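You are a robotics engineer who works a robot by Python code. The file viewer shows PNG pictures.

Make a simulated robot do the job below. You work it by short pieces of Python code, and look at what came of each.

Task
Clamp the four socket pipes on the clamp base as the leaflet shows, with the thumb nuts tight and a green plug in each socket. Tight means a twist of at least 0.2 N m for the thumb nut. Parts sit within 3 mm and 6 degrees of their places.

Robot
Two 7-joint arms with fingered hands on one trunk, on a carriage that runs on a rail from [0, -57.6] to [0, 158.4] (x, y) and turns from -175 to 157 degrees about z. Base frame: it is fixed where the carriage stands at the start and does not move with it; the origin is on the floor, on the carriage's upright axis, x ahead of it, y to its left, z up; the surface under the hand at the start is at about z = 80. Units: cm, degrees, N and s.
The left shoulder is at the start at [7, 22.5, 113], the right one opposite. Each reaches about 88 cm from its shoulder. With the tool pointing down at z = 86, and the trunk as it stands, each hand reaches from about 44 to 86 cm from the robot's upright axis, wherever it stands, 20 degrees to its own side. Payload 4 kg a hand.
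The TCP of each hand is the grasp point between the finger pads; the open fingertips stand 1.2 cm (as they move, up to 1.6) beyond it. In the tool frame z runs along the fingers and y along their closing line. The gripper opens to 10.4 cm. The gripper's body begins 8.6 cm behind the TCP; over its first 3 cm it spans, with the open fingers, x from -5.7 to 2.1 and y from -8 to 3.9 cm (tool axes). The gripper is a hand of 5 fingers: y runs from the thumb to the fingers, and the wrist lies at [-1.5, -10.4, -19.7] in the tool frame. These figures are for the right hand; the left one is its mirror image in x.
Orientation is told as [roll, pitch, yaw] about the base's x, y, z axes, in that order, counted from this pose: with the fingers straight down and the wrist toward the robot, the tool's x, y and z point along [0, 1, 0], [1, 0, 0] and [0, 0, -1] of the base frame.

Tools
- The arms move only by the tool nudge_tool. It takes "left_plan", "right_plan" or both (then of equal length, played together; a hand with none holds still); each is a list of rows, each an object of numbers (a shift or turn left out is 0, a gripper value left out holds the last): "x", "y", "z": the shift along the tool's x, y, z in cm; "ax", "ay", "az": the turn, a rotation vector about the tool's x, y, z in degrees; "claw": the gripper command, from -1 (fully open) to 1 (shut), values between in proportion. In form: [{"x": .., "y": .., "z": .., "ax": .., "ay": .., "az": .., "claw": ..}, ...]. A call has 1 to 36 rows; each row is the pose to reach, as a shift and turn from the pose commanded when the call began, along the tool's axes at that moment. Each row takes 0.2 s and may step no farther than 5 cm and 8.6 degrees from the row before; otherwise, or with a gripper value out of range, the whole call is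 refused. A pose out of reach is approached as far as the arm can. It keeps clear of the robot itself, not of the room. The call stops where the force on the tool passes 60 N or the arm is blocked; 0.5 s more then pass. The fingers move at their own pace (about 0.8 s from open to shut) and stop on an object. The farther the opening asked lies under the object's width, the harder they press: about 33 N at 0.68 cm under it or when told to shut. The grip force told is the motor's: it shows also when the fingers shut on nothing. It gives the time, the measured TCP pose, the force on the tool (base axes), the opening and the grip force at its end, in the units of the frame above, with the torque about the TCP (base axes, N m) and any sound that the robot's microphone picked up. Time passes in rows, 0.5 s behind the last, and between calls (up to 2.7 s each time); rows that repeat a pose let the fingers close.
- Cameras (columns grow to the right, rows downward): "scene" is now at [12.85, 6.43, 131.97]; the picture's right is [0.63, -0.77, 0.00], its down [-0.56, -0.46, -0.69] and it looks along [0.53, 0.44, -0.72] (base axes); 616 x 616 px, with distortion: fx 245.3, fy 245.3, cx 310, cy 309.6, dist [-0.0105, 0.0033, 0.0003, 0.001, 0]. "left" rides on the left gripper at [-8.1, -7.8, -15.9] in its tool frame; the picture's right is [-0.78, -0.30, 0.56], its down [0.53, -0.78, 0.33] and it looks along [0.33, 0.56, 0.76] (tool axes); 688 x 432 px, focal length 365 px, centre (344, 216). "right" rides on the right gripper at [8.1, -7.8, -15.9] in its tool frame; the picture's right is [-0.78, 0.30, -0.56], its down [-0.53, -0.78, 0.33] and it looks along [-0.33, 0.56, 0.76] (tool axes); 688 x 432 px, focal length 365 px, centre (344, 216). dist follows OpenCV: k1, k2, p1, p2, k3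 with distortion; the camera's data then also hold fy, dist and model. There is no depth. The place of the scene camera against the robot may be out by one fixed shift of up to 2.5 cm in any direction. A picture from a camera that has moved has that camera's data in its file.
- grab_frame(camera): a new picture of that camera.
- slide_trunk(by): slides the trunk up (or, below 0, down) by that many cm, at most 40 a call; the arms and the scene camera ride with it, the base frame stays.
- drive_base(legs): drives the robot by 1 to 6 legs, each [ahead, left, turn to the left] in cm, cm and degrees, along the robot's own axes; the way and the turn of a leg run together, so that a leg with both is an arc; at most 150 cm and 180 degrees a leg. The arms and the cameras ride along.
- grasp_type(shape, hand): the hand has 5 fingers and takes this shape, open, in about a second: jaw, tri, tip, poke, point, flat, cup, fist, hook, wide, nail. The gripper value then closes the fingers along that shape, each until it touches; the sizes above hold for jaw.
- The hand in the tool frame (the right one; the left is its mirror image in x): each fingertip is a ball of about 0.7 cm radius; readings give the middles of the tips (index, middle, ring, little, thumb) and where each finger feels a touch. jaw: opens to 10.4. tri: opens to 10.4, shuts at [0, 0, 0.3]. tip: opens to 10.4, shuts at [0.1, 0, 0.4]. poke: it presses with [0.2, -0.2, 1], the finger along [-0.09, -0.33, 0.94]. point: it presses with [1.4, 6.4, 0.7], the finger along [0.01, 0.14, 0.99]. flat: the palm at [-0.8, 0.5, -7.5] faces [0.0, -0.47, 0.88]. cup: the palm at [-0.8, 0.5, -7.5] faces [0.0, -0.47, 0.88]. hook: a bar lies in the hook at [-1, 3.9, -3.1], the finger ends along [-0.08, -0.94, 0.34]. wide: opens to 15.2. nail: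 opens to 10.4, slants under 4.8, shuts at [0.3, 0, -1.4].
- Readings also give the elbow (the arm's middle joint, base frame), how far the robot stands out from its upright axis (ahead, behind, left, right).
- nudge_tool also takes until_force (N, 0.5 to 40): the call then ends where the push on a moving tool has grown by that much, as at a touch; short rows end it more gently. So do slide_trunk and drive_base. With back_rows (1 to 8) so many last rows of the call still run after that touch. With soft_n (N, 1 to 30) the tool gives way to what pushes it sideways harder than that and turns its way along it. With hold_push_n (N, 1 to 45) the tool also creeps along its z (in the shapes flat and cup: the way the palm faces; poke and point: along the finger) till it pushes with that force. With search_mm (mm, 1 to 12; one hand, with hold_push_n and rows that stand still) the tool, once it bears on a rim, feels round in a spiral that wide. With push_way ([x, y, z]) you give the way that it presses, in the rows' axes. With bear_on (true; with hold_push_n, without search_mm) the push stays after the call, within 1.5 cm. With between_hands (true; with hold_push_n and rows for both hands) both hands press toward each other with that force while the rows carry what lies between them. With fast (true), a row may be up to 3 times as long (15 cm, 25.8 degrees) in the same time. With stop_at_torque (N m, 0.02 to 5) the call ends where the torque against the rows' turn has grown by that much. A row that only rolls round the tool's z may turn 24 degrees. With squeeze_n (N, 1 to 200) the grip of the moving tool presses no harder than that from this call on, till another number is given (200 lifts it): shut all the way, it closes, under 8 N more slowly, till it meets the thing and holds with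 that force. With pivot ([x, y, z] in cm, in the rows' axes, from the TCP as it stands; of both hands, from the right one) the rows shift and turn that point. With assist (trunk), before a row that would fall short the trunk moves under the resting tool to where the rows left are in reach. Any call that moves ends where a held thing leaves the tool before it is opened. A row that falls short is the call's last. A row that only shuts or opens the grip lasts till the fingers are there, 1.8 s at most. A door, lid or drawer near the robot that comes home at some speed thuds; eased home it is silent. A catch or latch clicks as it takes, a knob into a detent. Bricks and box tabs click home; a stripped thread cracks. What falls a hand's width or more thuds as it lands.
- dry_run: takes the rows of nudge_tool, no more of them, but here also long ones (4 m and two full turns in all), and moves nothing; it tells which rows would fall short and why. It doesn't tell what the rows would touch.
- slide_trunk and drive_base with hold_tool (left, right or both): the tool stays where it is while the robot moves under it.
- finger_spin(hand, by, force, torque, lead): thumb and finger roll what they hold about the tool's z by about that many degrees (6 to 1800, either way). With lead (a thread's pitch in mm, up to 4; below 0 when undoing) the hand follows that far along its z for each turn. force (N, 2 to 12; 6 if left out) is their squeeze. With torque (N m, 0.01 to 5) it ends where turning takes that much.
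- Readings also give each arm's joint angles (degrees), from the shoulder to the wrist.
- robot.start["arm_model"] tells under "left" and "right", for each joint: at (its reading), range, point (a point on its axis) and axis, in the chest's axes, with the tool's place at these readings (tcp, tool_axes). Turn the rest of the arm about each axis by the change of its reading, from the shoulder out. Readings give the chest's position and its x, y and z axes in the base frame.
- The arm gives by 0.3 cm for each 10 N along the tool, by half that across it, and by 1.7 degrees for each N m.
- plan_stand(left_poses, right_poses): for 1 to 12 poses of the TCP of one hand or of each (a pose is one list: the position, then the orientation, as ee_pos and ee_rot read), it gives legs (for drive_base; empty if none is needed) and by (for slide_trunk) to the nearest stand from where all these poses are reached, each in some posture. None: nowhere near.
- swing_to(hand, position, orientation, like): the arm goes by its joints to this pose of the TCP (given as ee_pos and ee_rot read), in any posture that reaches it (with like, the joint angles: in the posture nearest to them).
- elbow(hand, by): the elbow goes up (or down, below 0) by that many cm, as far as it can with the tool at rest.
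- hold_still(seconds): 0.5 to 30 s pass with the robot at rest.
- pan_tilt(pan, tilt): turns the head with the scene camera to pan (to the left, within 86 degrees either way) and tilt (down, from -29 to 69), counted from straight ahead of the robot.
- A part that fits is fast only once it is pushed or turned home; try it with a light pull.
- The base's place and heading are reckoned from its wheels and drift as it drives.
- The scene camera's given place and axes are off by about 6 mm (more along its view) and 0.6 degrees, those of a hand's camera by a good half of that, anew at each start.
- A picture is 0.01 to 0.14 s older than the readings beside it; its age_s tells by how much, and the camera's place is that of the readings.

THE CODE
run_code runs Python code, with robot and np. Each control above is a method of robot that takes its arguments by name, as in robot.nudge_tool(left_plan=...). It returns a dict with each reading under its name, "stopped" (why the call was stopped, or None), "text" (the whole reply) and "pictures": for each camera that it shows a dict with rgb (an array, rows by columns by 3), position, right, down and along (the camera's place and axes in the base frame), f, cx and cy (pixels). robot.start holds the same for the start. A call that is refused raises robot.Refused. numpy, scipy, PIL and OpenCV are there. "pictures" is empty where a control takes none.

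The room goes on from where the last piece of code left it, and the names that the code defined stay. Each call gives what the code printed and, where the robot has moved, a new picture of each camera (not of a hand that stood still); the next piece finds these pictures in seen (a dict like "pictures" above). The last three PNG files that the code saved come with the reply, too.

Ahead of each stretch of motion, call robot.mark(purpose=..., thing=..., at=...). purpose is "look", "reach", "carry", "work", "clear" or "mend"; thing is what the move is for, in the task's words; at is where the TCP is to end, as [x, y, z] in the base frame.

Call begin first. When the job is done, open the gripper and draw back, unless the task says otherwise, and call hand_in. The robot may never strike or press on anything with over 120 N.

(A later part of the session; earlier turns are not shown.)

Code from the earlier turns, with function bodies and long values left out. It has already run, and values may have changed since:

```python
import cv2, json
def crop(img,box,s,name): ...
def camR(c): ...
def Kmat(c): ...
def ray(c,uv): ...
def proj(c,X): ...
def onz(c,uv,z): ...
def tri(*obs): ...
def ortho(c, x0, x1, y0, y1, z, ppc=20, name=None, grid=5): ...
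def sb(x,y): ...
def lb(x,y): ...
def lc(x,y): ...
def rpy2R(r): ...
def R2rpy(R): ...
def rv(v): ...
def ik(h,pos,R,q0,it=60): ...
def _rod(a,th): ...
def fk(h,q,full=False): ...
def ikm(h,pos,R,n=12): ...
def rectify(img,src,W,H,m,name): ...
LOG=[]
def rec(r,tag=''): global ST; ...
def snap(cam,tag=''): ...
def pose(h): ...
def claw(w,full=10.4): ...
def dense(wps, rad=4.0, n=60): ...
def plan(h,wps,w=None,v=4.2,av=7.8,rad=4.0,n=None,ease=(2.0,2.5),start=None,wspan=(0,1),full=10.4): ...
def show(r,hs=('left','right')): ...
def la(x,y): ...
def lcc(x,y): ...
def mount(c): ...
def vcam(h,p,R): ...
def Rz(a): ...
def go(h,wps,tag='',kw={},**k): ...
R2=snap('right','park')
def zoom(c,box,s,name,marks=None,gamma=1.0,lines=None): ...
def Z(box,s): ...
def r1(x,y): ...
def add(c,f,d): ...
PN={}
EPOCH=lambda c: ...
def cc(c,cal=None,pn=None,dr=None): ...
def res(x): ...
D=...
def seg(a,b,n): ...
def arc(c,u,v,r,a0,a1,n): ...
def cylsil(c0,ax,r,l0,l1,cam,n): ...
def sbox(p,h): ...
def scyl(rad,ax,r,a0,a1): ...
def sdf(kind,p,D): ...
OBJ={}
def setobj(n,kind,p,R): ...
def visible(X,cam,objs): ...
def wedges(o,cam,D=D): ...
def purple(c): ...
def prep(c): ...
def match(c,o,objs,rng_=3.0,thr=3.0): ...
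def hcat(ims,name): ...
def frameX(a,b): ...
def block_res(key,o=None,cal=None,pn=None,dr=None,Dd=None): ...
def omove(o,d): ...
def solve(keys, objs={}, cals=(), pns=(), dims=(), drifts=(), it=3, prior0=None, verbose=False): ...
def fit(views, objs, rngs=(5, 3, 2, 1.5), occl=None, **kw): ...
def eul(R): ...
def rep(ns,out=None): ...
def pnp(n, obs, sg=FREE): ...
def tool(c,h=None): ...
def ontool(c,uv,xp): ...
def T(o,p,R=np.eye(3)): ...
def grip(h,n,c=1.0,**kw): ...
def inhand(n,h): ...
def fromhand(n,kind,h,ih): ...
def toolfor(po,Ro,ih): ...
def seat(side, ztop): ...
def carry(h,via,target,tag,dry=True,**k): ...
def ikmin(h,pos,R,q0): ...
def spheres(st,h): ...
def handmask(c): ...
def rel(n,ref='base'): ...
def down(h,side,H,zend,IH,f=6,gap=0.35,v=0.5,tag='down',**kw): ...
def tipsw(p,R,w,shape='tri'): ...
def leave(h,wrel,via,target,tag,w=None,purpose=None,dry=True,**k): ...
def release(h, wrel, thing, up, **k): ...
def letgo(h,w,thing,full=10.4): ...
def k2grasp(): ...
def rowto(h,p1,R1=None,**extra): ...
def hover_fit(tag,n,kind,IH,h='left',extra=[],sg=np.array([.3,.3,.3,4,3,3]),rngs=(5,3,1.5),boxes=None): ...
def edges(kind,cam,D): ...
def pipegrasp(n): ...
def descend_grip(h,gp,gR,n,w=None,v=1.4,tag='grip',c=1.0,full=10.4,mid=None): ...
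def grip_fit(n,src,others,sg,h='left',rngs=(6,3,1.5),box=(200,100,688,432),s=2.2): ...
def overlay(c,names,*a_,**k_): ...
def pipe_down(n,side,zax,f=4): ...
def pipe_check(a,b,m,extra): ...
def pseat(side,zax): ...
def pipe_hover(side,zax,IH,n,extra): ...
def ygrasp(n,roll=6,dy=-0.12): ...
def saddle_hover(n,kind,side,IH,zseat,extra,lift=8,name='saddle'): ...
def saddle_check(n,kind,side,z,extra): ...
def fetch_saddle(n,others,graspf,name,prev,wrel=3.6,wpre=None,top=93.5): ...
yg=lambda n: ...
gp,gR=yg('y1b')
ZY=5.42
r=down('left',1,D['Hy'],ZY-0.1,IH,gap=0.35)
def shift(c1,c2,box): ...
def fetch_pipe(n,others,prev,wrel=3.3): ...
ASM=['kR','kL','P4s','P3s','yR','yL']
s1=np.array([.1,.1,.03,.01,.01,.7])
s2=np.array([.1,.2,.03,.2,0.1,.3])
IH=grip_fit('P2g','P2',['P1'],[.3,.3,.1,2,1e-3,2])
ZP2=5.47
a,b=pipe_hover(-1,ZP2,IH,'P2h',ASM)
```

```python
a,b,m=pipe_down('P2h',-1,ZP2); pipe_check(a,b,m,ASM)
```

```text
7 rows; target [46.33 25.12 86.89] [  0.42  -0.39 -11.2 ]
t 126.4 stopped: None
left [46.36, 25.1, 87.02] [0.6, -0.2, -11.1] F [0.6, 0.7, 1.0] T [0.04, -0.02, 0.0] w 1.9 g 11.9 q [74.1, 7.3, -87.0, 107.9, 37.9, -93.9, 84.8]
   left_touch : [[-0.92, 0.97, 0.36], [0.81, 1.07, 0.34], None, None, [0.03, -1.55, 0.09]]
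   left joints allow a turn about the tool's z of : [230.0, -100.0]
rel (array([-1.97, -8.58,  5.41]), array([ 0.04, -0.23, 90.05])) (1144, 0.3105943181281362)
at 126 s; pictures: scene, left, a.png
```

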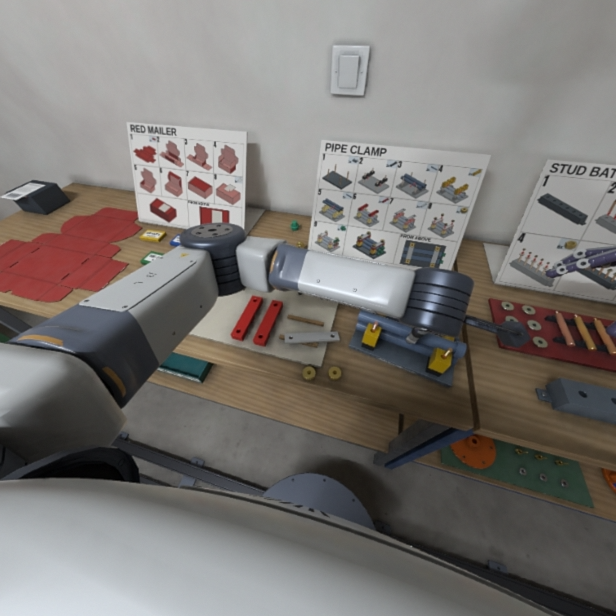

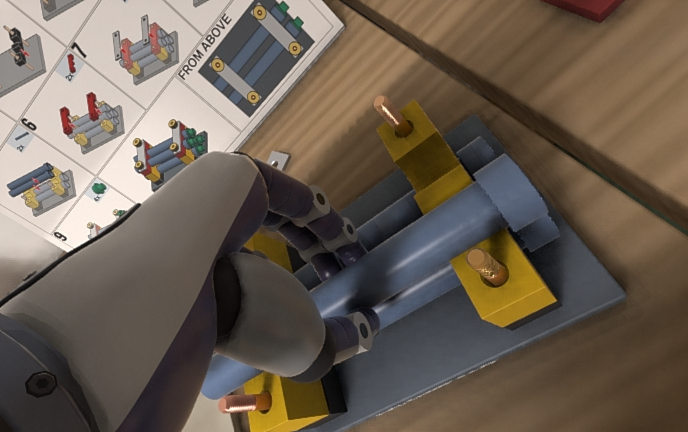

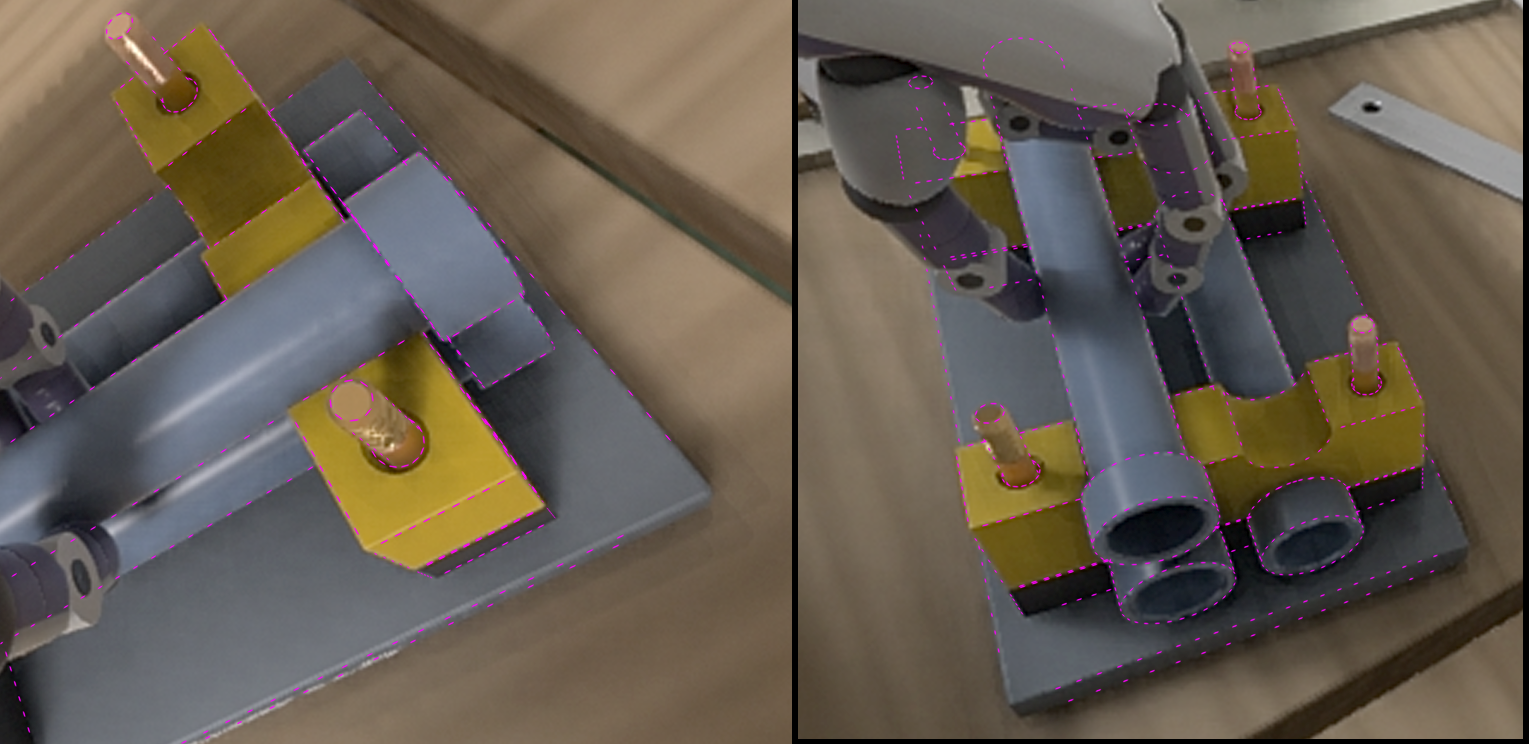

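```python
ASM.append('P2s')
b=fetch_pipe('P1',[],'socket pipe',wrel=3.3)
out=fit([(b,['base']+ASM)],{n:(s2 if n[0]=='P' else s1) for n in ASM},pns=[b['id']],rngs=(3,2,1.5)); print([(n,*rel(n)) for n in ASM],PN[b['id']])
IH=grip_fit('P1g','P1',[],[.3,.3,.1,2,1e-3,2])
ROLL=14; ZP2=5.45
a,b=pipe_hover(1,ZP2,IH,'P1h',ASM)
```

```text
t 127.8 stopped: None
left [46.37, 25.02, 86.96] [0.6, -0.1, -11.2] F [-0.8, -0.6, -0.5] T [-0.05, -0.03, -0.01] w 3.35 g 0.1 q [74.0, 7.3, -87.1, 107.9, 37.9, -93.8, 84.8]
   left_mean force : [-0.08, 0.03, 0.52]
   right_mean force : [0.0, 0.18, 0.0]
   left joints allow a turn about the tool's z of : [230.0, -100.0]
t 131.9 stopped: None
left [55.02, 72.71, 86.72] [-0.2, -0.1, -0.1] F [0.5, 0.4, 1.1] T [-0.03, 0.02, 0.01] w 3.35 g 0.1 q [64.6, 74.9, -72.3, 108.8, 58.3, -55.4, 41.2]
   left joints allow a turn about the tool's z of : [190.0, -140.0]
P1 [55.   64.33 83.22] [ 0.   -0.   90.01] [0.05 0.05 0.02 0.   0.   0.12]
n 92 median 0.31
[ 0.    0.   -0.02 -0.01  0.01 -0.  ]
6 rows t 134.6 stopped: None
left [55.03, 72.78, 83.35] [-0.2, -0.1, -0.1] F [-1.0, -0.5, -0.2] T [0.03, -0.03, 0.05] w 1.99 g 12.6 q [61.0, 73.8, -73.5, 107.3, 54.5, -51.6, 43.2]
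   left_mean force : [-0.11, -0.18, 0.22]
   left_touch : [[-0.82, 1.22, 0.3], [0.98, 1.23, 0.24], None, None, [0.0, -1.2, 0.18]]
   right_mean force : [0.15, 0.21, -0.06]
   left joints allow a turn about the tool's z of : [190.0, -140.0]
[('kR', array([ 0.02, -6.94,  1.78]), array([-0.  ,  0.  , -0.08])), ('kL', array([-0.02,  7.15,  1.76]), array([-0.  ,  0.  , -0.39])), ('P4s', array([-1.99, -8.67,  1.83]), array([-0.02,  0.13, 89.84])), ('P3s', array([ 2.01, -8.57,  1.85]), array([11.98,  0.13, 90.17])), ('yR', array([-0.04, -6.97,  5.42]), array([ 0.14, -0.04, -0.23])), ('yL', array([-0.01,  7.07,  5.41]), array([ 0.09, -0.04, -0.53])), ('P2s', array([-2.03, -8.62,  5.4 ]), array([ 0.01, -0.02, 89.88]))] [ 0.01 -0.   -0.01  0.03 -0.   -0.01]
P1g [54.88 64.37 83.27] [ 0.   -0.45 89.41] [0.06 0.05 0.07 0.32 0.   0.17]
n 75 median 0.34
IH [-8.41 -0.13  0.11] [-179.9     0.65    0.5 ]
18 rows t 138.6 stopped: None
left [50.13, 24.32, 89.37] [-0.3, 13.8, -9.7] F [-0.4, -0.3, 0.6] T [0.0, 0.01, 0.02] w 1.99 g 11.8 q [78.4, 4.0, -81.0, 90.8, 56.1, -91.5, 73.4]
   left_touch : [[-0.84, 1.18, 0.2], [0.92, 1.26, 0.16], None, None, [-0.15, -1.23, 0.17]]
   left joints allow a turn about the tool's z of : [140.0, -80.0]
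P1h [48.75 15.96 89.23] [13.95 -0.52 80.27] [0.01 0.01 0.03 0.24 0.4  0.08]
n 1148 median 0.29
rel (array([ 2.21, -8.69,  7.82]), array([13.95, -0.52, 90.57])) [-0.   -0.07 -0.04  0.01 -0.08  0.06] [ 0.01  0.01 -0.01  0.02 -0.02  0.01]
at 139 s; pictures: scene, left, a.png
```

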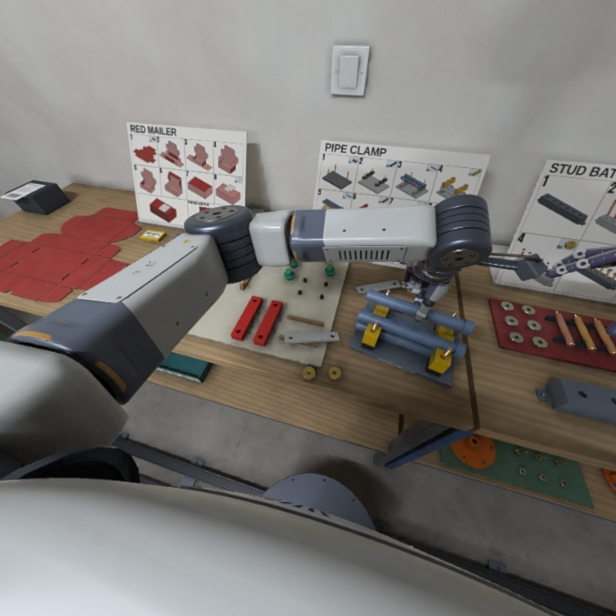

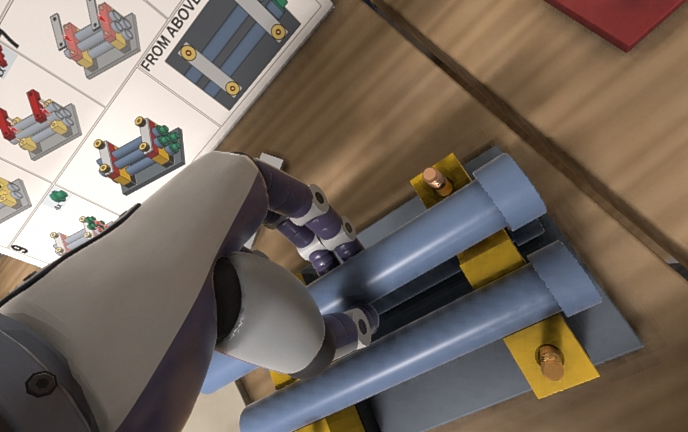

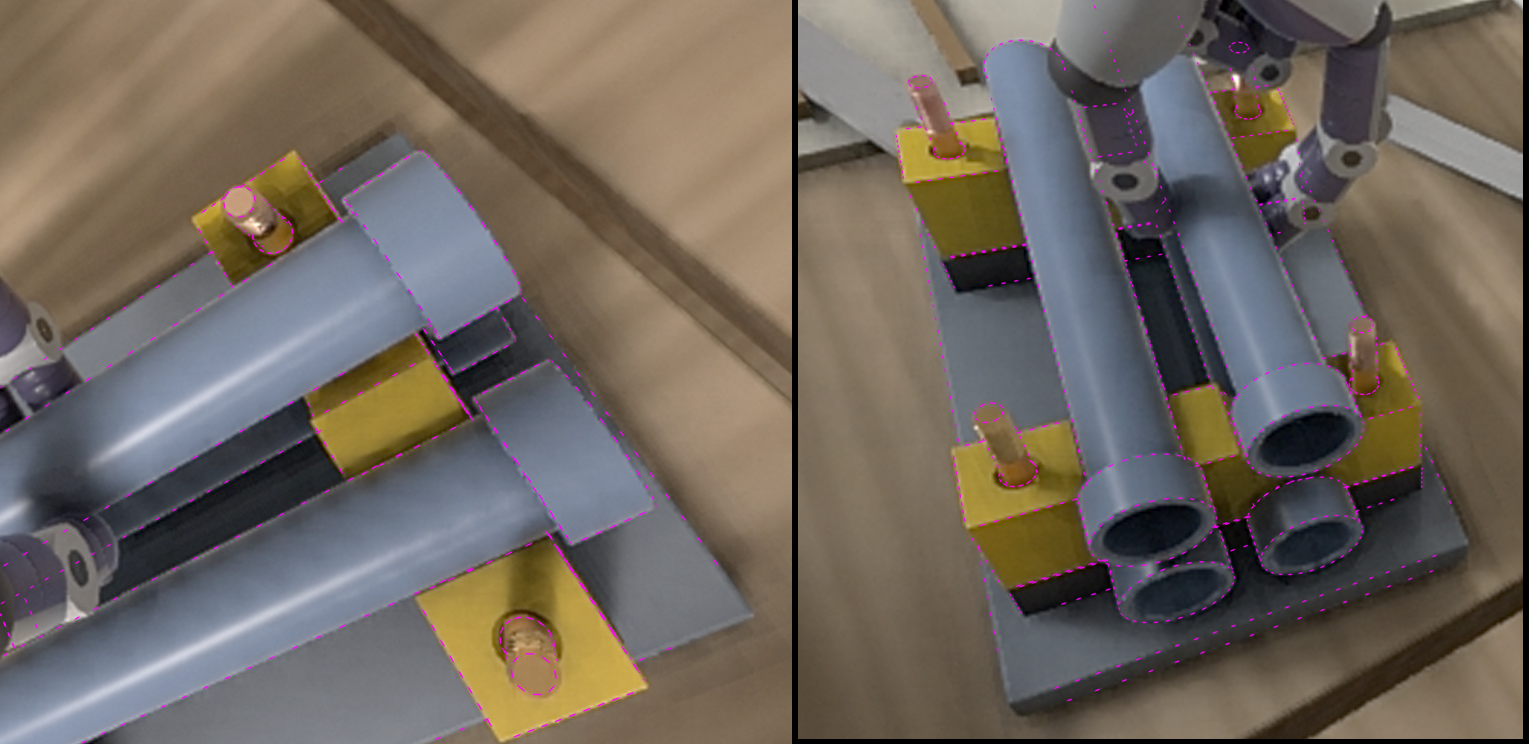

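```python
a,b,m=pipe_down('P1h',1,ZP2); pipe_check(a,b,m,ASM)
```

```text
7 rows; target [50.04 24.47 86.8 ] [ -0.84  13.8  -10.39]
t 140.3 stopped: None
left [50.08, 24.49, 86.84] [-0.6, 14.2, -10.3] F [-0.9, 0.7, 0.6] T [-0.02, 0.0, 0.01] w 1.98 g 12.0 q [76.0, 4.6, -82.4, 90.5, 54.3, -89.3, 73.0]
   left_touch : [[-0.82, 1.22, 0.25], [0.96, 1.21, 0.18], None, None, [-0.04, -1.24, 0.21]]
   left joints allow a turn about the tool's z of : [140.0, -80.0]
rel (array([ 1.97, -8.5 ,  5.42]), array([14.04, -0.19, 89.73])) (1034, 0.2751176703683911)
at 140 s; pictures: scene, left, a.png
```

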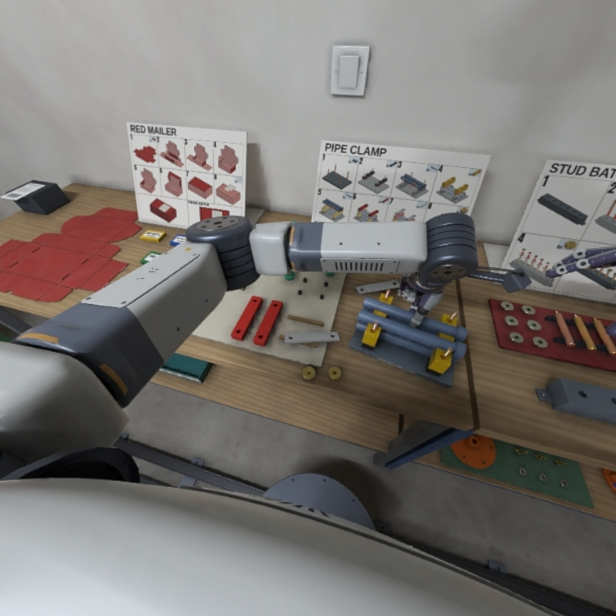

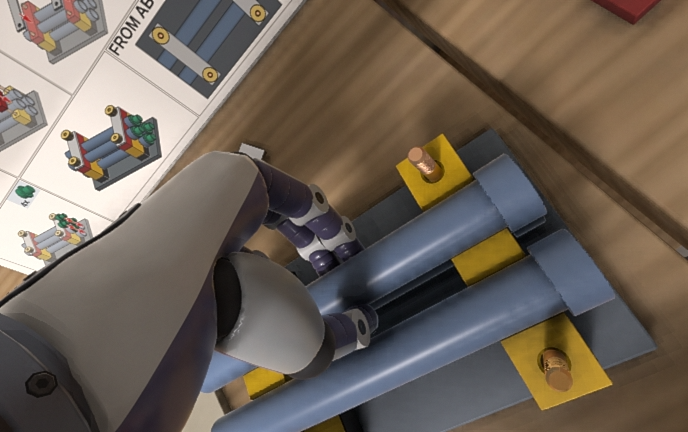

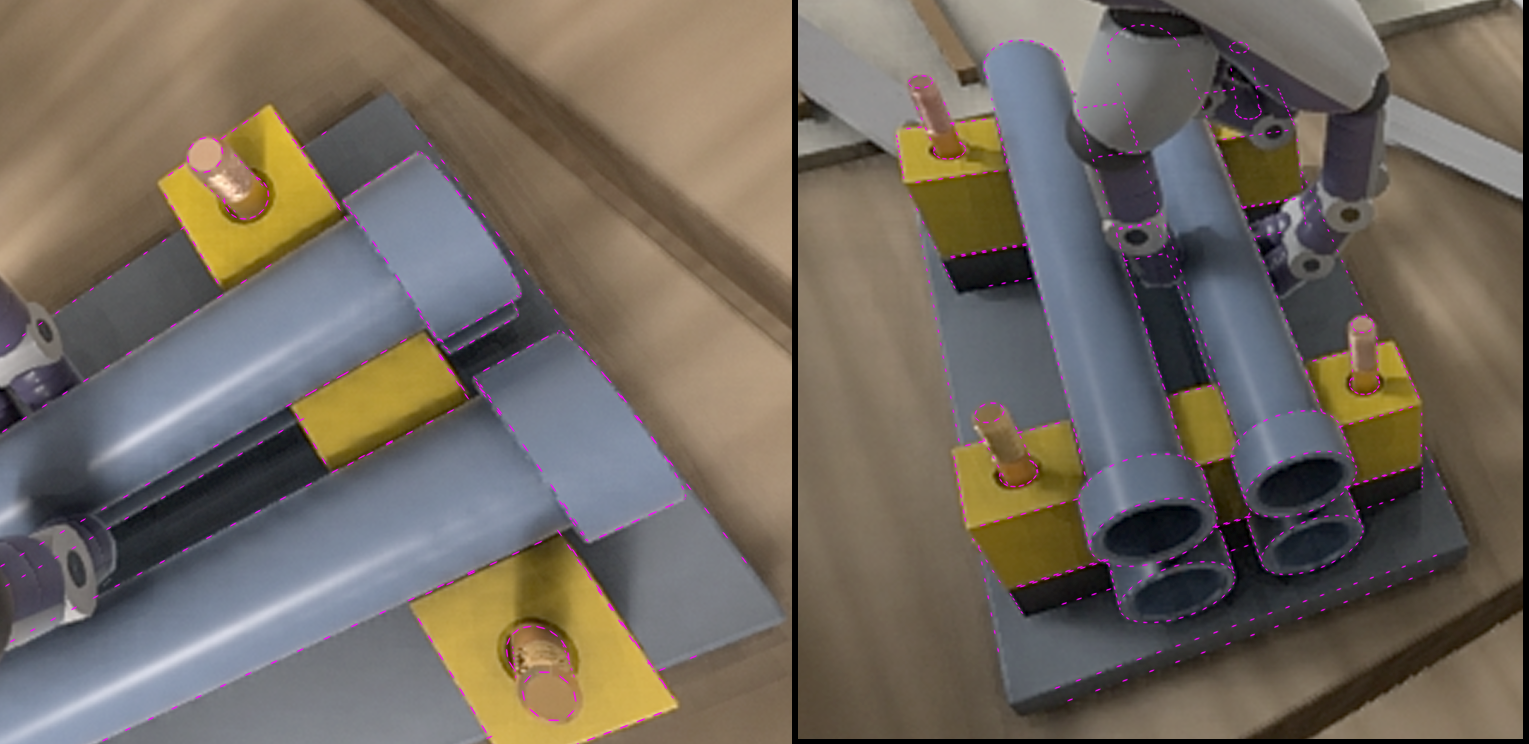

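```python
ASM.append('P1s')
def rg_(n): return T(OBJ[n],[0,0,-0.22],rv([0,-1,0])@rpy2R([0,0,-90]))
a,b=fetch_saddle('r2',['r1','pA'],rg_,'red saddle','socket pipe',wrel=2.8,wpre=3.5,top=94.2)
out=fit([(b,['base']+ASM)],{n:(s2 if n[0]=='P' else s1) for n in ASM},pns=[b['id']],rngs=(3,2,1.5)); print([(n,*rel(n)) for n in ASM],PN[b['id']])
gp,gR=rg_('r2'); r=descend_grip('left',gp,gR,12,v=1.3)
assert 2.1<r['left_width']<2.9 and sum(t is not None for t in r['left_touch'])>=3
IH=grip_fit('r2g','r2',['r1'],[.3,.3,.1,3,1,3],box=(280,90,600,430))
ZR=7.17
a,b=saddle_hover('r2h','r',-1,IH,ZR,ASM,lift=9.5,name='red saddle')
```

```text
t 141.7 stopped: None
left [50.11, 24.49, 86.82] [-0.5, 14.2, -10.2] F [0.6, -0.1, 1.1] T [0.01, 0.05, 0.0] w 2.7 g 0.1 q [76.0, 4.6, -82.4, 90.5, 54.3, -89.3, 72.9]
   left_mean force : [0.48, -0.19, 0.64]
   left_touch : [None, None, None, None, [-0.29, -2.97, 0.53]]
   right_mean force : [0.11, 0.09, -0.04]
   left joints allow a turn about the tool's z of : [140.0, -80.0]
t 145.9 stopped: None
left [44.2, 56.38, 85.44] [0.8, -0.6, -90.1] F [-0.3, 0.0, 0.0] T [0.03, -0.03, -0.01] w 3.59 g 0.1 q [55.1, 64.2, -62.4, 111.5, 103.4, -65.8, -53.0]
   left joints allow a turn about the tool's z of : [150.0, -180.0]
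r2 [44.19 56.5  82.73] [-0.   -0.   -0.02] [0.01 0.02 0.03 0.   0.   0.17]
n 328 median 0.19
[ 0.04 -0.15 -0.01 -0.19 -0.04  0.06]
[('kR', array([ 0.02, -6.94,  1.77]), array([-0.  ,  0.  ,  0.14])), ('kL', array([-0.02,  7.15,  1.75]), array([-0.  ,  0.  , -0.27])), ('P4s', array([-2.01, -8.68,  1.84]), array([-0.02,  0.13, 89.87])), ('P3s', array([ 2.  , -8.56,  1.85]), array([11.98,  0.13, 90.22])), ('yR', array([-0.04, -6.98,  5.43]), array([ 0.14, -0.04,  0.05])), ('yL', array([-0.06,  7.07,  5.41]), array([ 0.09, -0.04, -0.24])), ('P2s', array([-2.06, -8.62,  5.41]), array([-0.  ,  0.09, 89.95])), ('P1s', array([ 1.96, -8.49,  5.42]), array([14.01, -0.01, 90.  ]))] [-0.    0.   -0.03  0.04  0.02 -0.03]
6 rows t 148.3 stopped: None
left [44.11, 56.65, 82.5] [1.3, 0.3, -90.1] F [-0.2, 0.1, 0.2] T [-0.01, -0.03, 0.02] w 2.43 g 12.4 q [55.3, 64.2, -66.6, 110.6, 102.1, -62.5, -54.8]
   left_mean force : [-0.02, -0.2, 0.09]
   left_touch : [[-0.92, 1.45, 0.38], [0.92, 1.41, 0.39], None, None, [0.04, -1.33, 0.3]]
   right_mean force : [-0.21, 0.11, -0.07]
   left joints allow a turn about the tool's z of : [150.0, -130.0]
r2g [44.22 56.5  82.75] [ 0.72 -0.34 -0.12] [0.02 0.03 0.07 0.61 0.48 0.3 ]
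n 176 median 0.22
IH [ 0.11  0.15 -0.25] [-179.58   -0.96    0.02]
15 rows t 151.8 stopped: None
left [47.05, 18.14, 91.86] [1.0, -0.3, -100.3] F [-0.6, -0.6, -1.2] T [-0.04, 0.01, 0.03] w 2.25 g 11.8 q [76.0, 3.9, -74.9, 82.6, 89.5, -67.6, -27.0]
   left_touch : [[-0.9, 1.27, 0.41], [0.88, 1.3, 0.36], None, None, [0.05, -1.47, 0.31]]
   left joints allow a turn about the tool's z of : [70.0, -140.0]
r2h [47.06 18.05 92.13] [  0.01   1.24 -11.53] [0.01 0.01 0.02 0.55 0.25 0.17]
n 885 median 0.27
rel (array([ 0.17, -6.94, 10.72]), array([ 0.01,  1.24, -1.24])) [-0.01 -0.06 -0.03 -0.07 -0.01  0.03] [ 0.   -0.   -0.01  0.03  0.02 -0.03]
at 152 s; pictures: scene, left, b.png, a.png
```

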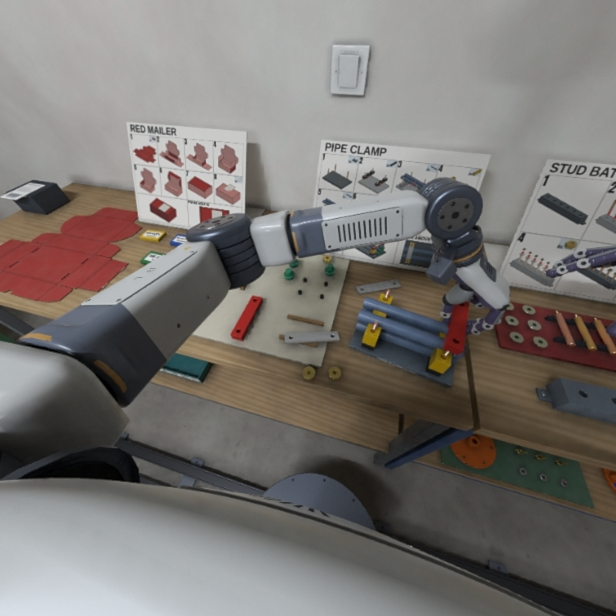

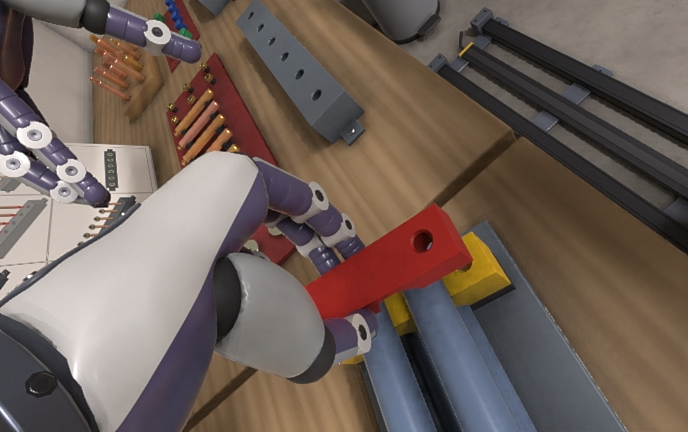

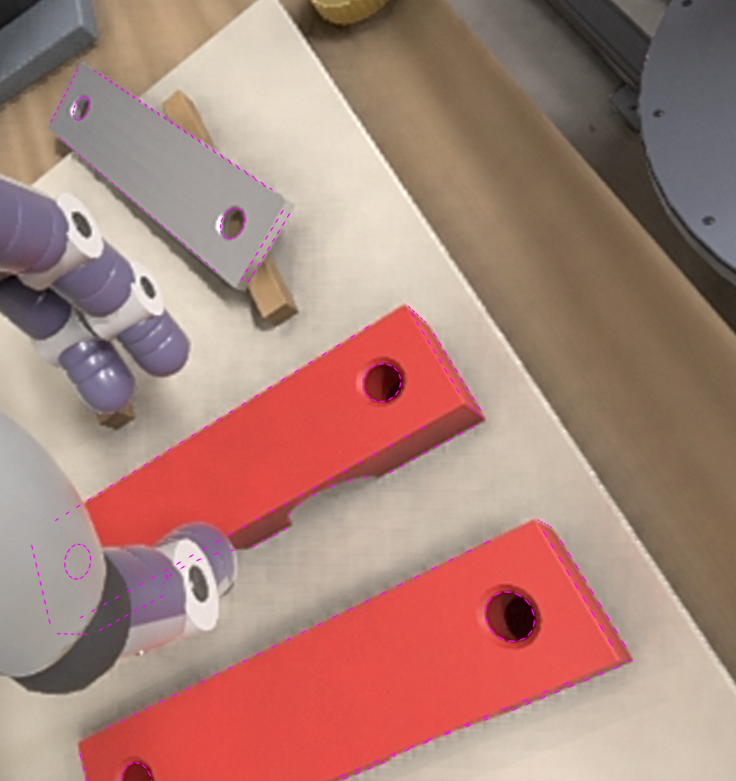

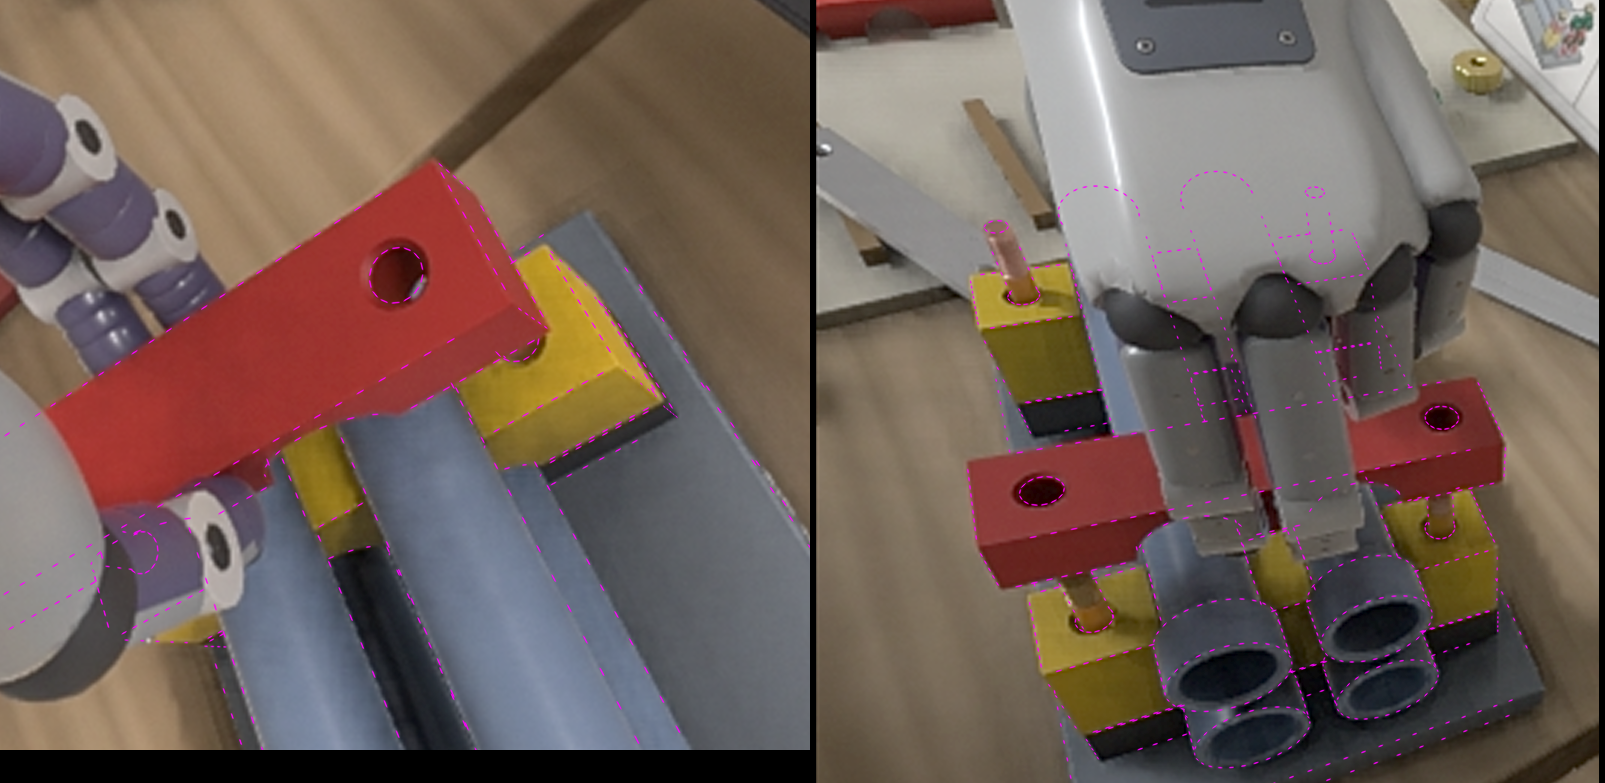

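```python
IH=inhand('r2h','left')
r=down('left',-1,D['Hr'],8.2,IH,f=3,gap=0.35)
saddle_check('rR','r',-1,8.2,ASM)
```

```text
8 rows; target [46.87 18.1  89.34] [  2.24  -0.34 -99.07]
t 153.8 stopped: None
left [46.81, 18.12, 89.3] [2.2, -0.4, -98.7] F [-0.2, 0.5, 0.5] T [0.0, 0.0, 0.03] w 2.25 g 12.0 q [73.7, 4.7, -76.7, 84.5, 85.5, -64.6, -25.2]
   left_touch : [[-0.97, 1.48, 0.54], [0.88, 1.29, 0.4], None, None, [-0.02, -1.52, 0.28]]
   left joints allow a turn about the tool's z of : [70.0, -140.0]
rel (array([ 0.01, -7.01,  8.17]), array([-0.11,  0.16,  0.34])) (751, 0.2617185135582983)
at 154 s; pictures: scene, left, a.png
```

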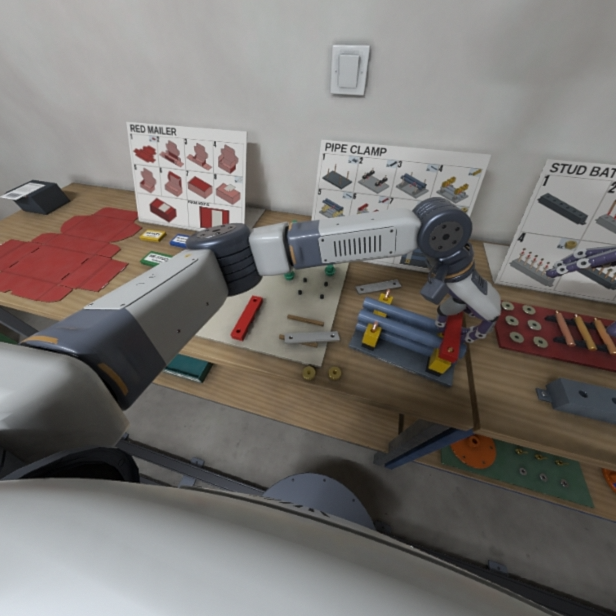

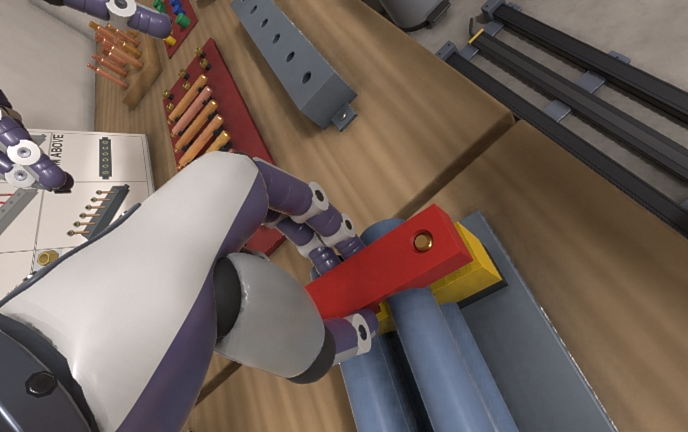

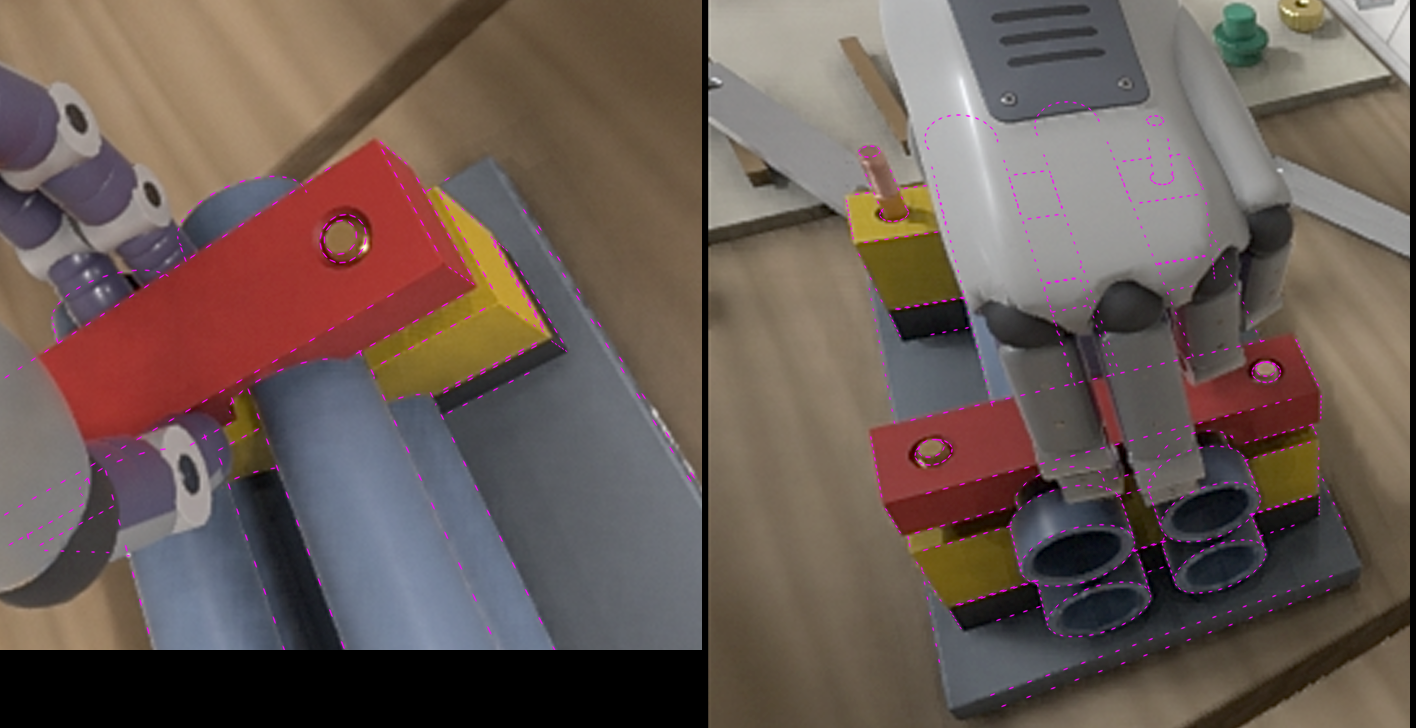

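```python
a,b=fetch_saddle('r1',['pA'],rg_,'red saddle','red saddle',wrel=3.6,top=94.2)
setobj('rR','r',*seat(-1,7.2)); ASM.append('rR')
out=fit([(b,['base']+ASM)],{**{n:(s2 if n[0]=='P' else s1) for n in ASM},'rR':np.array([.05,.05,.3,1,1,.5])},pns=[b['id']],rngs=(4,2,1.5)); print([(n,*rel(n)) for n in ASM],PN[b['id']])
overlay(b,['base']+ASM,(20,90,270,345),3.5,'c.png')
assert rel('rR')[0][2]<7.4
gp,gR=rg_('r1'); r=descend_grip('left',gp,gR,12,v=1.3)
assert 2.1<r['left_width']<2.9 and sum(t is not None for t in r['left_touch'])>=3
IH=grip_fit('r1g','r1',['pA'],[.3,.3,.1,3,1,3],box=(280,90,600,430))
a,b=saddle_hover('r1h','r',1,IH,ZR,ASM,lift=9.5,name='red saddle')
```

```text
t 155.2 stopped: None
left [46.82, 18.13, 89.31] [2.3, -0.3, -98.7] F [-0.3, 0.1, -0.3] T [-0.01, -0.02, -0.06] w 3.53 g 0.0 q [73.7, 4.7, -76.7, 84.5, 85.5, -64.6, -25.2]
   left_mean force : [0.24, 0.05, 0.02]
   right_mean force : [-0.05, -0.11, 0.09]
   left joints allow a turn about the tool's z of : [70.0, -140.0]
t 158.8 stopped: None
left [44.25, 62.04, 85.68] [1.1, -0.1, -90.0] F [-1.1, -0.3, 0.4] T [-0.02, 0.0, 0.0] w 3.54 g 0.1 q [55.7, 70.4, -62.3, 108.1, 109.9, -68.0, -62.2]
   left joints allow a turn about the tool's z of : [140.0, -190.0]
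r1 [44.17 62.05 82.75] [-0.   -0.    0.03] [0.02 0.03 0.03 0.   0.   0.17]
n 236 median 0.18
[ 0.02 -0.   -0.    0.01 -0.03  0.03]
[('kR', array([ 0.01, -6.94,  1.77]), array([-0.  ,  0.  ,  0.17])), ('kL', array([-0.02,  7.16,  1.75]), array([-0.  ,  0.  , -0.15])), ('P4s', array([-2.01, -8.68,  1.84]), array([-0.02,  0.11, 89.87])), ('P3s', array([ 2.  , -8.56,  1.85]), array([11.99,  0.12, 90.2 ])), ('yR', array([-0.03, -6.99,  5.43]), array([ 0.14, -0.04,  0.07])), ('yL', array([-0.06,  7.07,  5.41]), array([ 0.09, -0.04, -0.21])), ('P2s', array([-2.04, -8.66,  5.41]), array([-0.01,  0.14, 90.03])), ('P1s', array([ 1.97, -8.49,  5.42]), array([13.99,  0.13, 90.04])), ('rR', array([-0.06, -6.99,  7.22]), array([-0.16, -0.08,  0.3 ]))] [ 0.01  0.   -0.02  0.04  0.02 -0.02]
7 rows t 160.9 stopped: None
left [44.25, 62.11, 82.49] [1.1, 0.0, -90.0] F [-0.1, 1.1, -0.5] T [-0.03, 0.0, -0.01] w 2.34 g 12.4 q [52.5, 69.5, -63.4, 106.6, 108.2, -65.0, -64.6]
   left_mean force : [0.28, -0.14, 0.13]
   left_touch : [[-0.89, 1.24, 0.34], [0.84, 1.26, 0.46], None, None, [0.1, -1.46, 0.34]]
   right_mean force : [0.36, -0.18, 0.01]
   left joints allow a turn about the tool's z of : [140.0, -190.0]
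r1g [44.2  62.09 82.76] [ 0.51 -0.26 -0.41] [0.02 0.04 0.07 0.62 0.48 0.3 ]
n 224 median 0.29
IH [-0.04  0.02 -0.28] [-179.5    -0.84    0.41]
14 rows t 164.2 stopped: None
left [49.37, 31.74, 91.96] [0.6, -0.5, -100.1] F [0.6, -0.2, -0.5] T [-0.01, -0.01, 0.0] w 2.25 g 11.5 q [73.6, 23.4, -70.7, 93.4, 96.2, -71.6, -35.7]
   left_touch : [[-0.85, 1.27, 0.45], [0.92, 1.31, 0.33], None, None, [0.01, -1.52, 0.3]]
   left joints allow a turn about the tool's z of : [140.0, -190.0]
r1h [49.26 31.7  92.22] [ -0.59  -1.07 -10.45] [0.01 0.01 0.02 0.52 0.2  0.19]
n 1607 median 0.27
rel (array([-0.1 ,  6.89, 10.8 ]), array([-0.59, -1.07, -0.15])) [ 0.1  -0.04 -0.07 -0.03 -0.2   0.09] [ 0.01 -0.01 -0.02  0.04  0.01 -0.01]
at 164 s; pictures: scene, left, b.png, c.png, a.png
```

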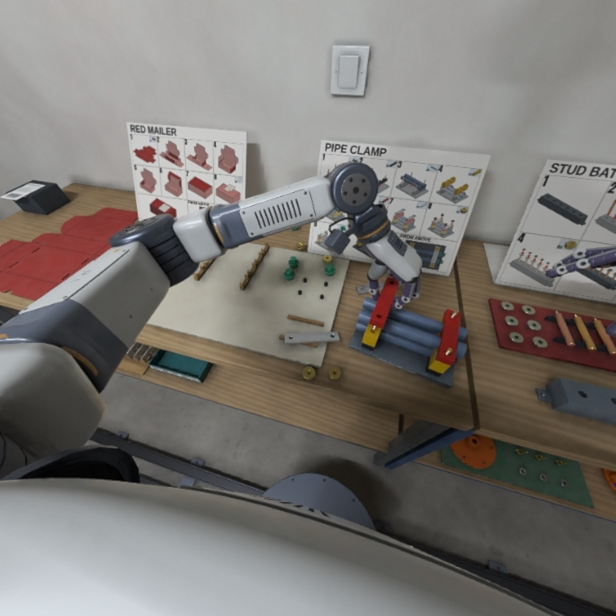

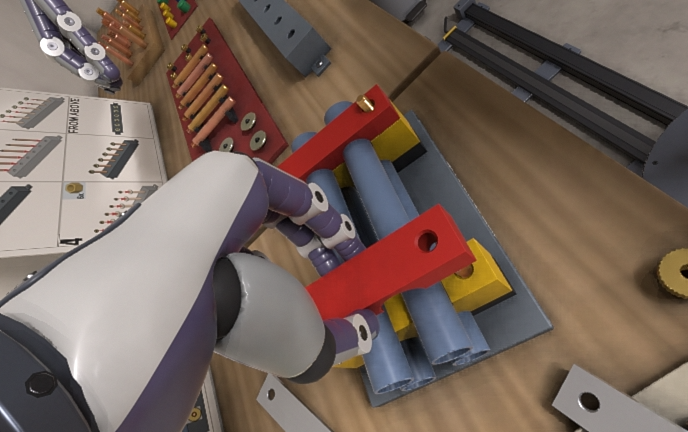

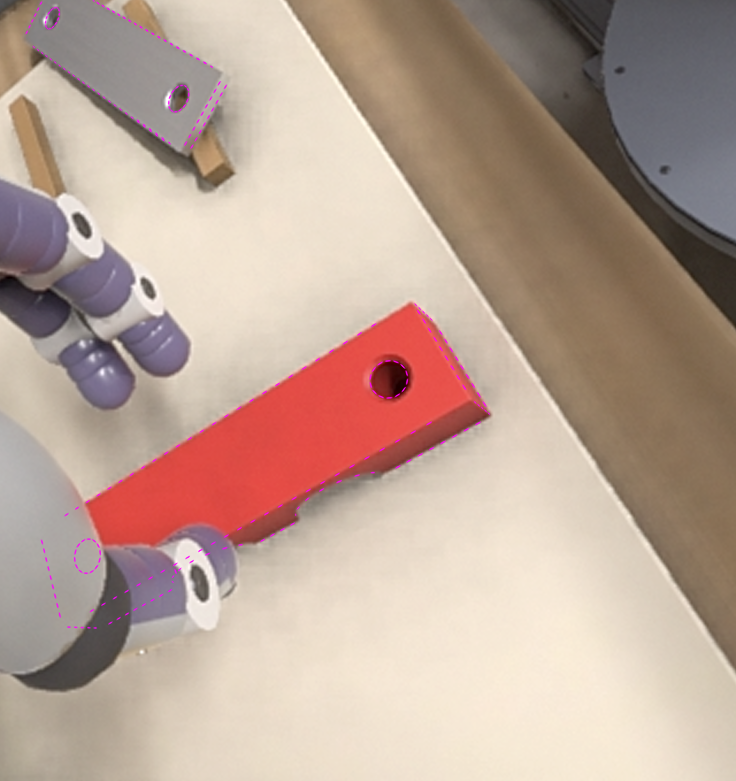

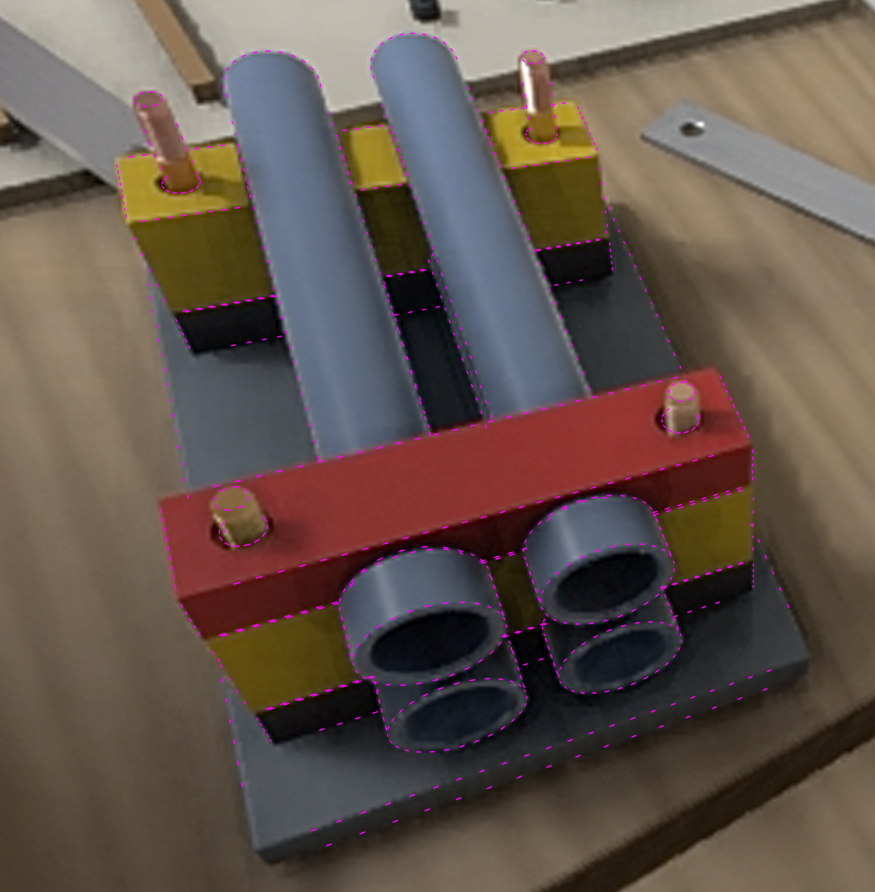

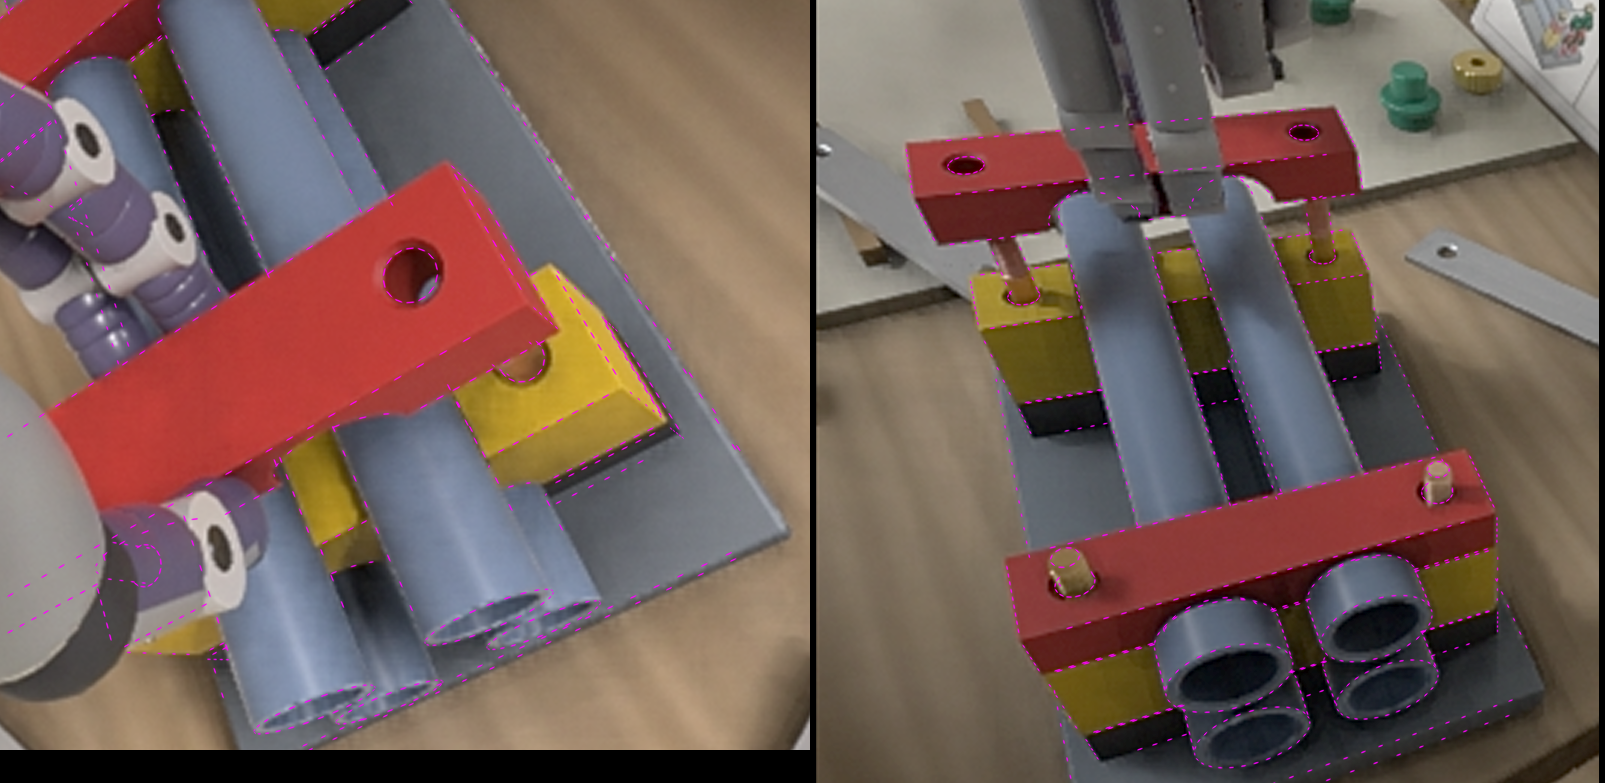

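```python
IH=inhand('r1h','left')
r=down('left',1,D['Hr'],7.85,IH,f=3,gap=0.35)
saddle_check('rL','r',1,7.85,ASM)
```

```text
9 rows; target [49.48 31.84 89.01] [ -0.47   0.1  -99.94]
t 166.3 stopped: None
left [49.38, 31.81, 89.19] [-0.5, -0.4, -100.0] F [-1.3, 1.2, 0.8] T [0.02, -0.06, 0.01] w 2.25 g 12.3 q [70.9, 23.1, -71.7, 91.7, 95.1, -70.6, -37.8]
   left_touch : [[-0.8, 1.28, 0.46], [0.93, 1.21, 0.27], None, None, [0.17, -1.42, 0.28]]
   left joints allow a turn about the tool's z of : [140.0, -190.0]
rel (array([-0.02,  7.01,  7.85]), array([-0.25, -3.22, -0.49])) (1464, 0.2686644057384184)
at 166 s; pictures: scene, left, a.png
```

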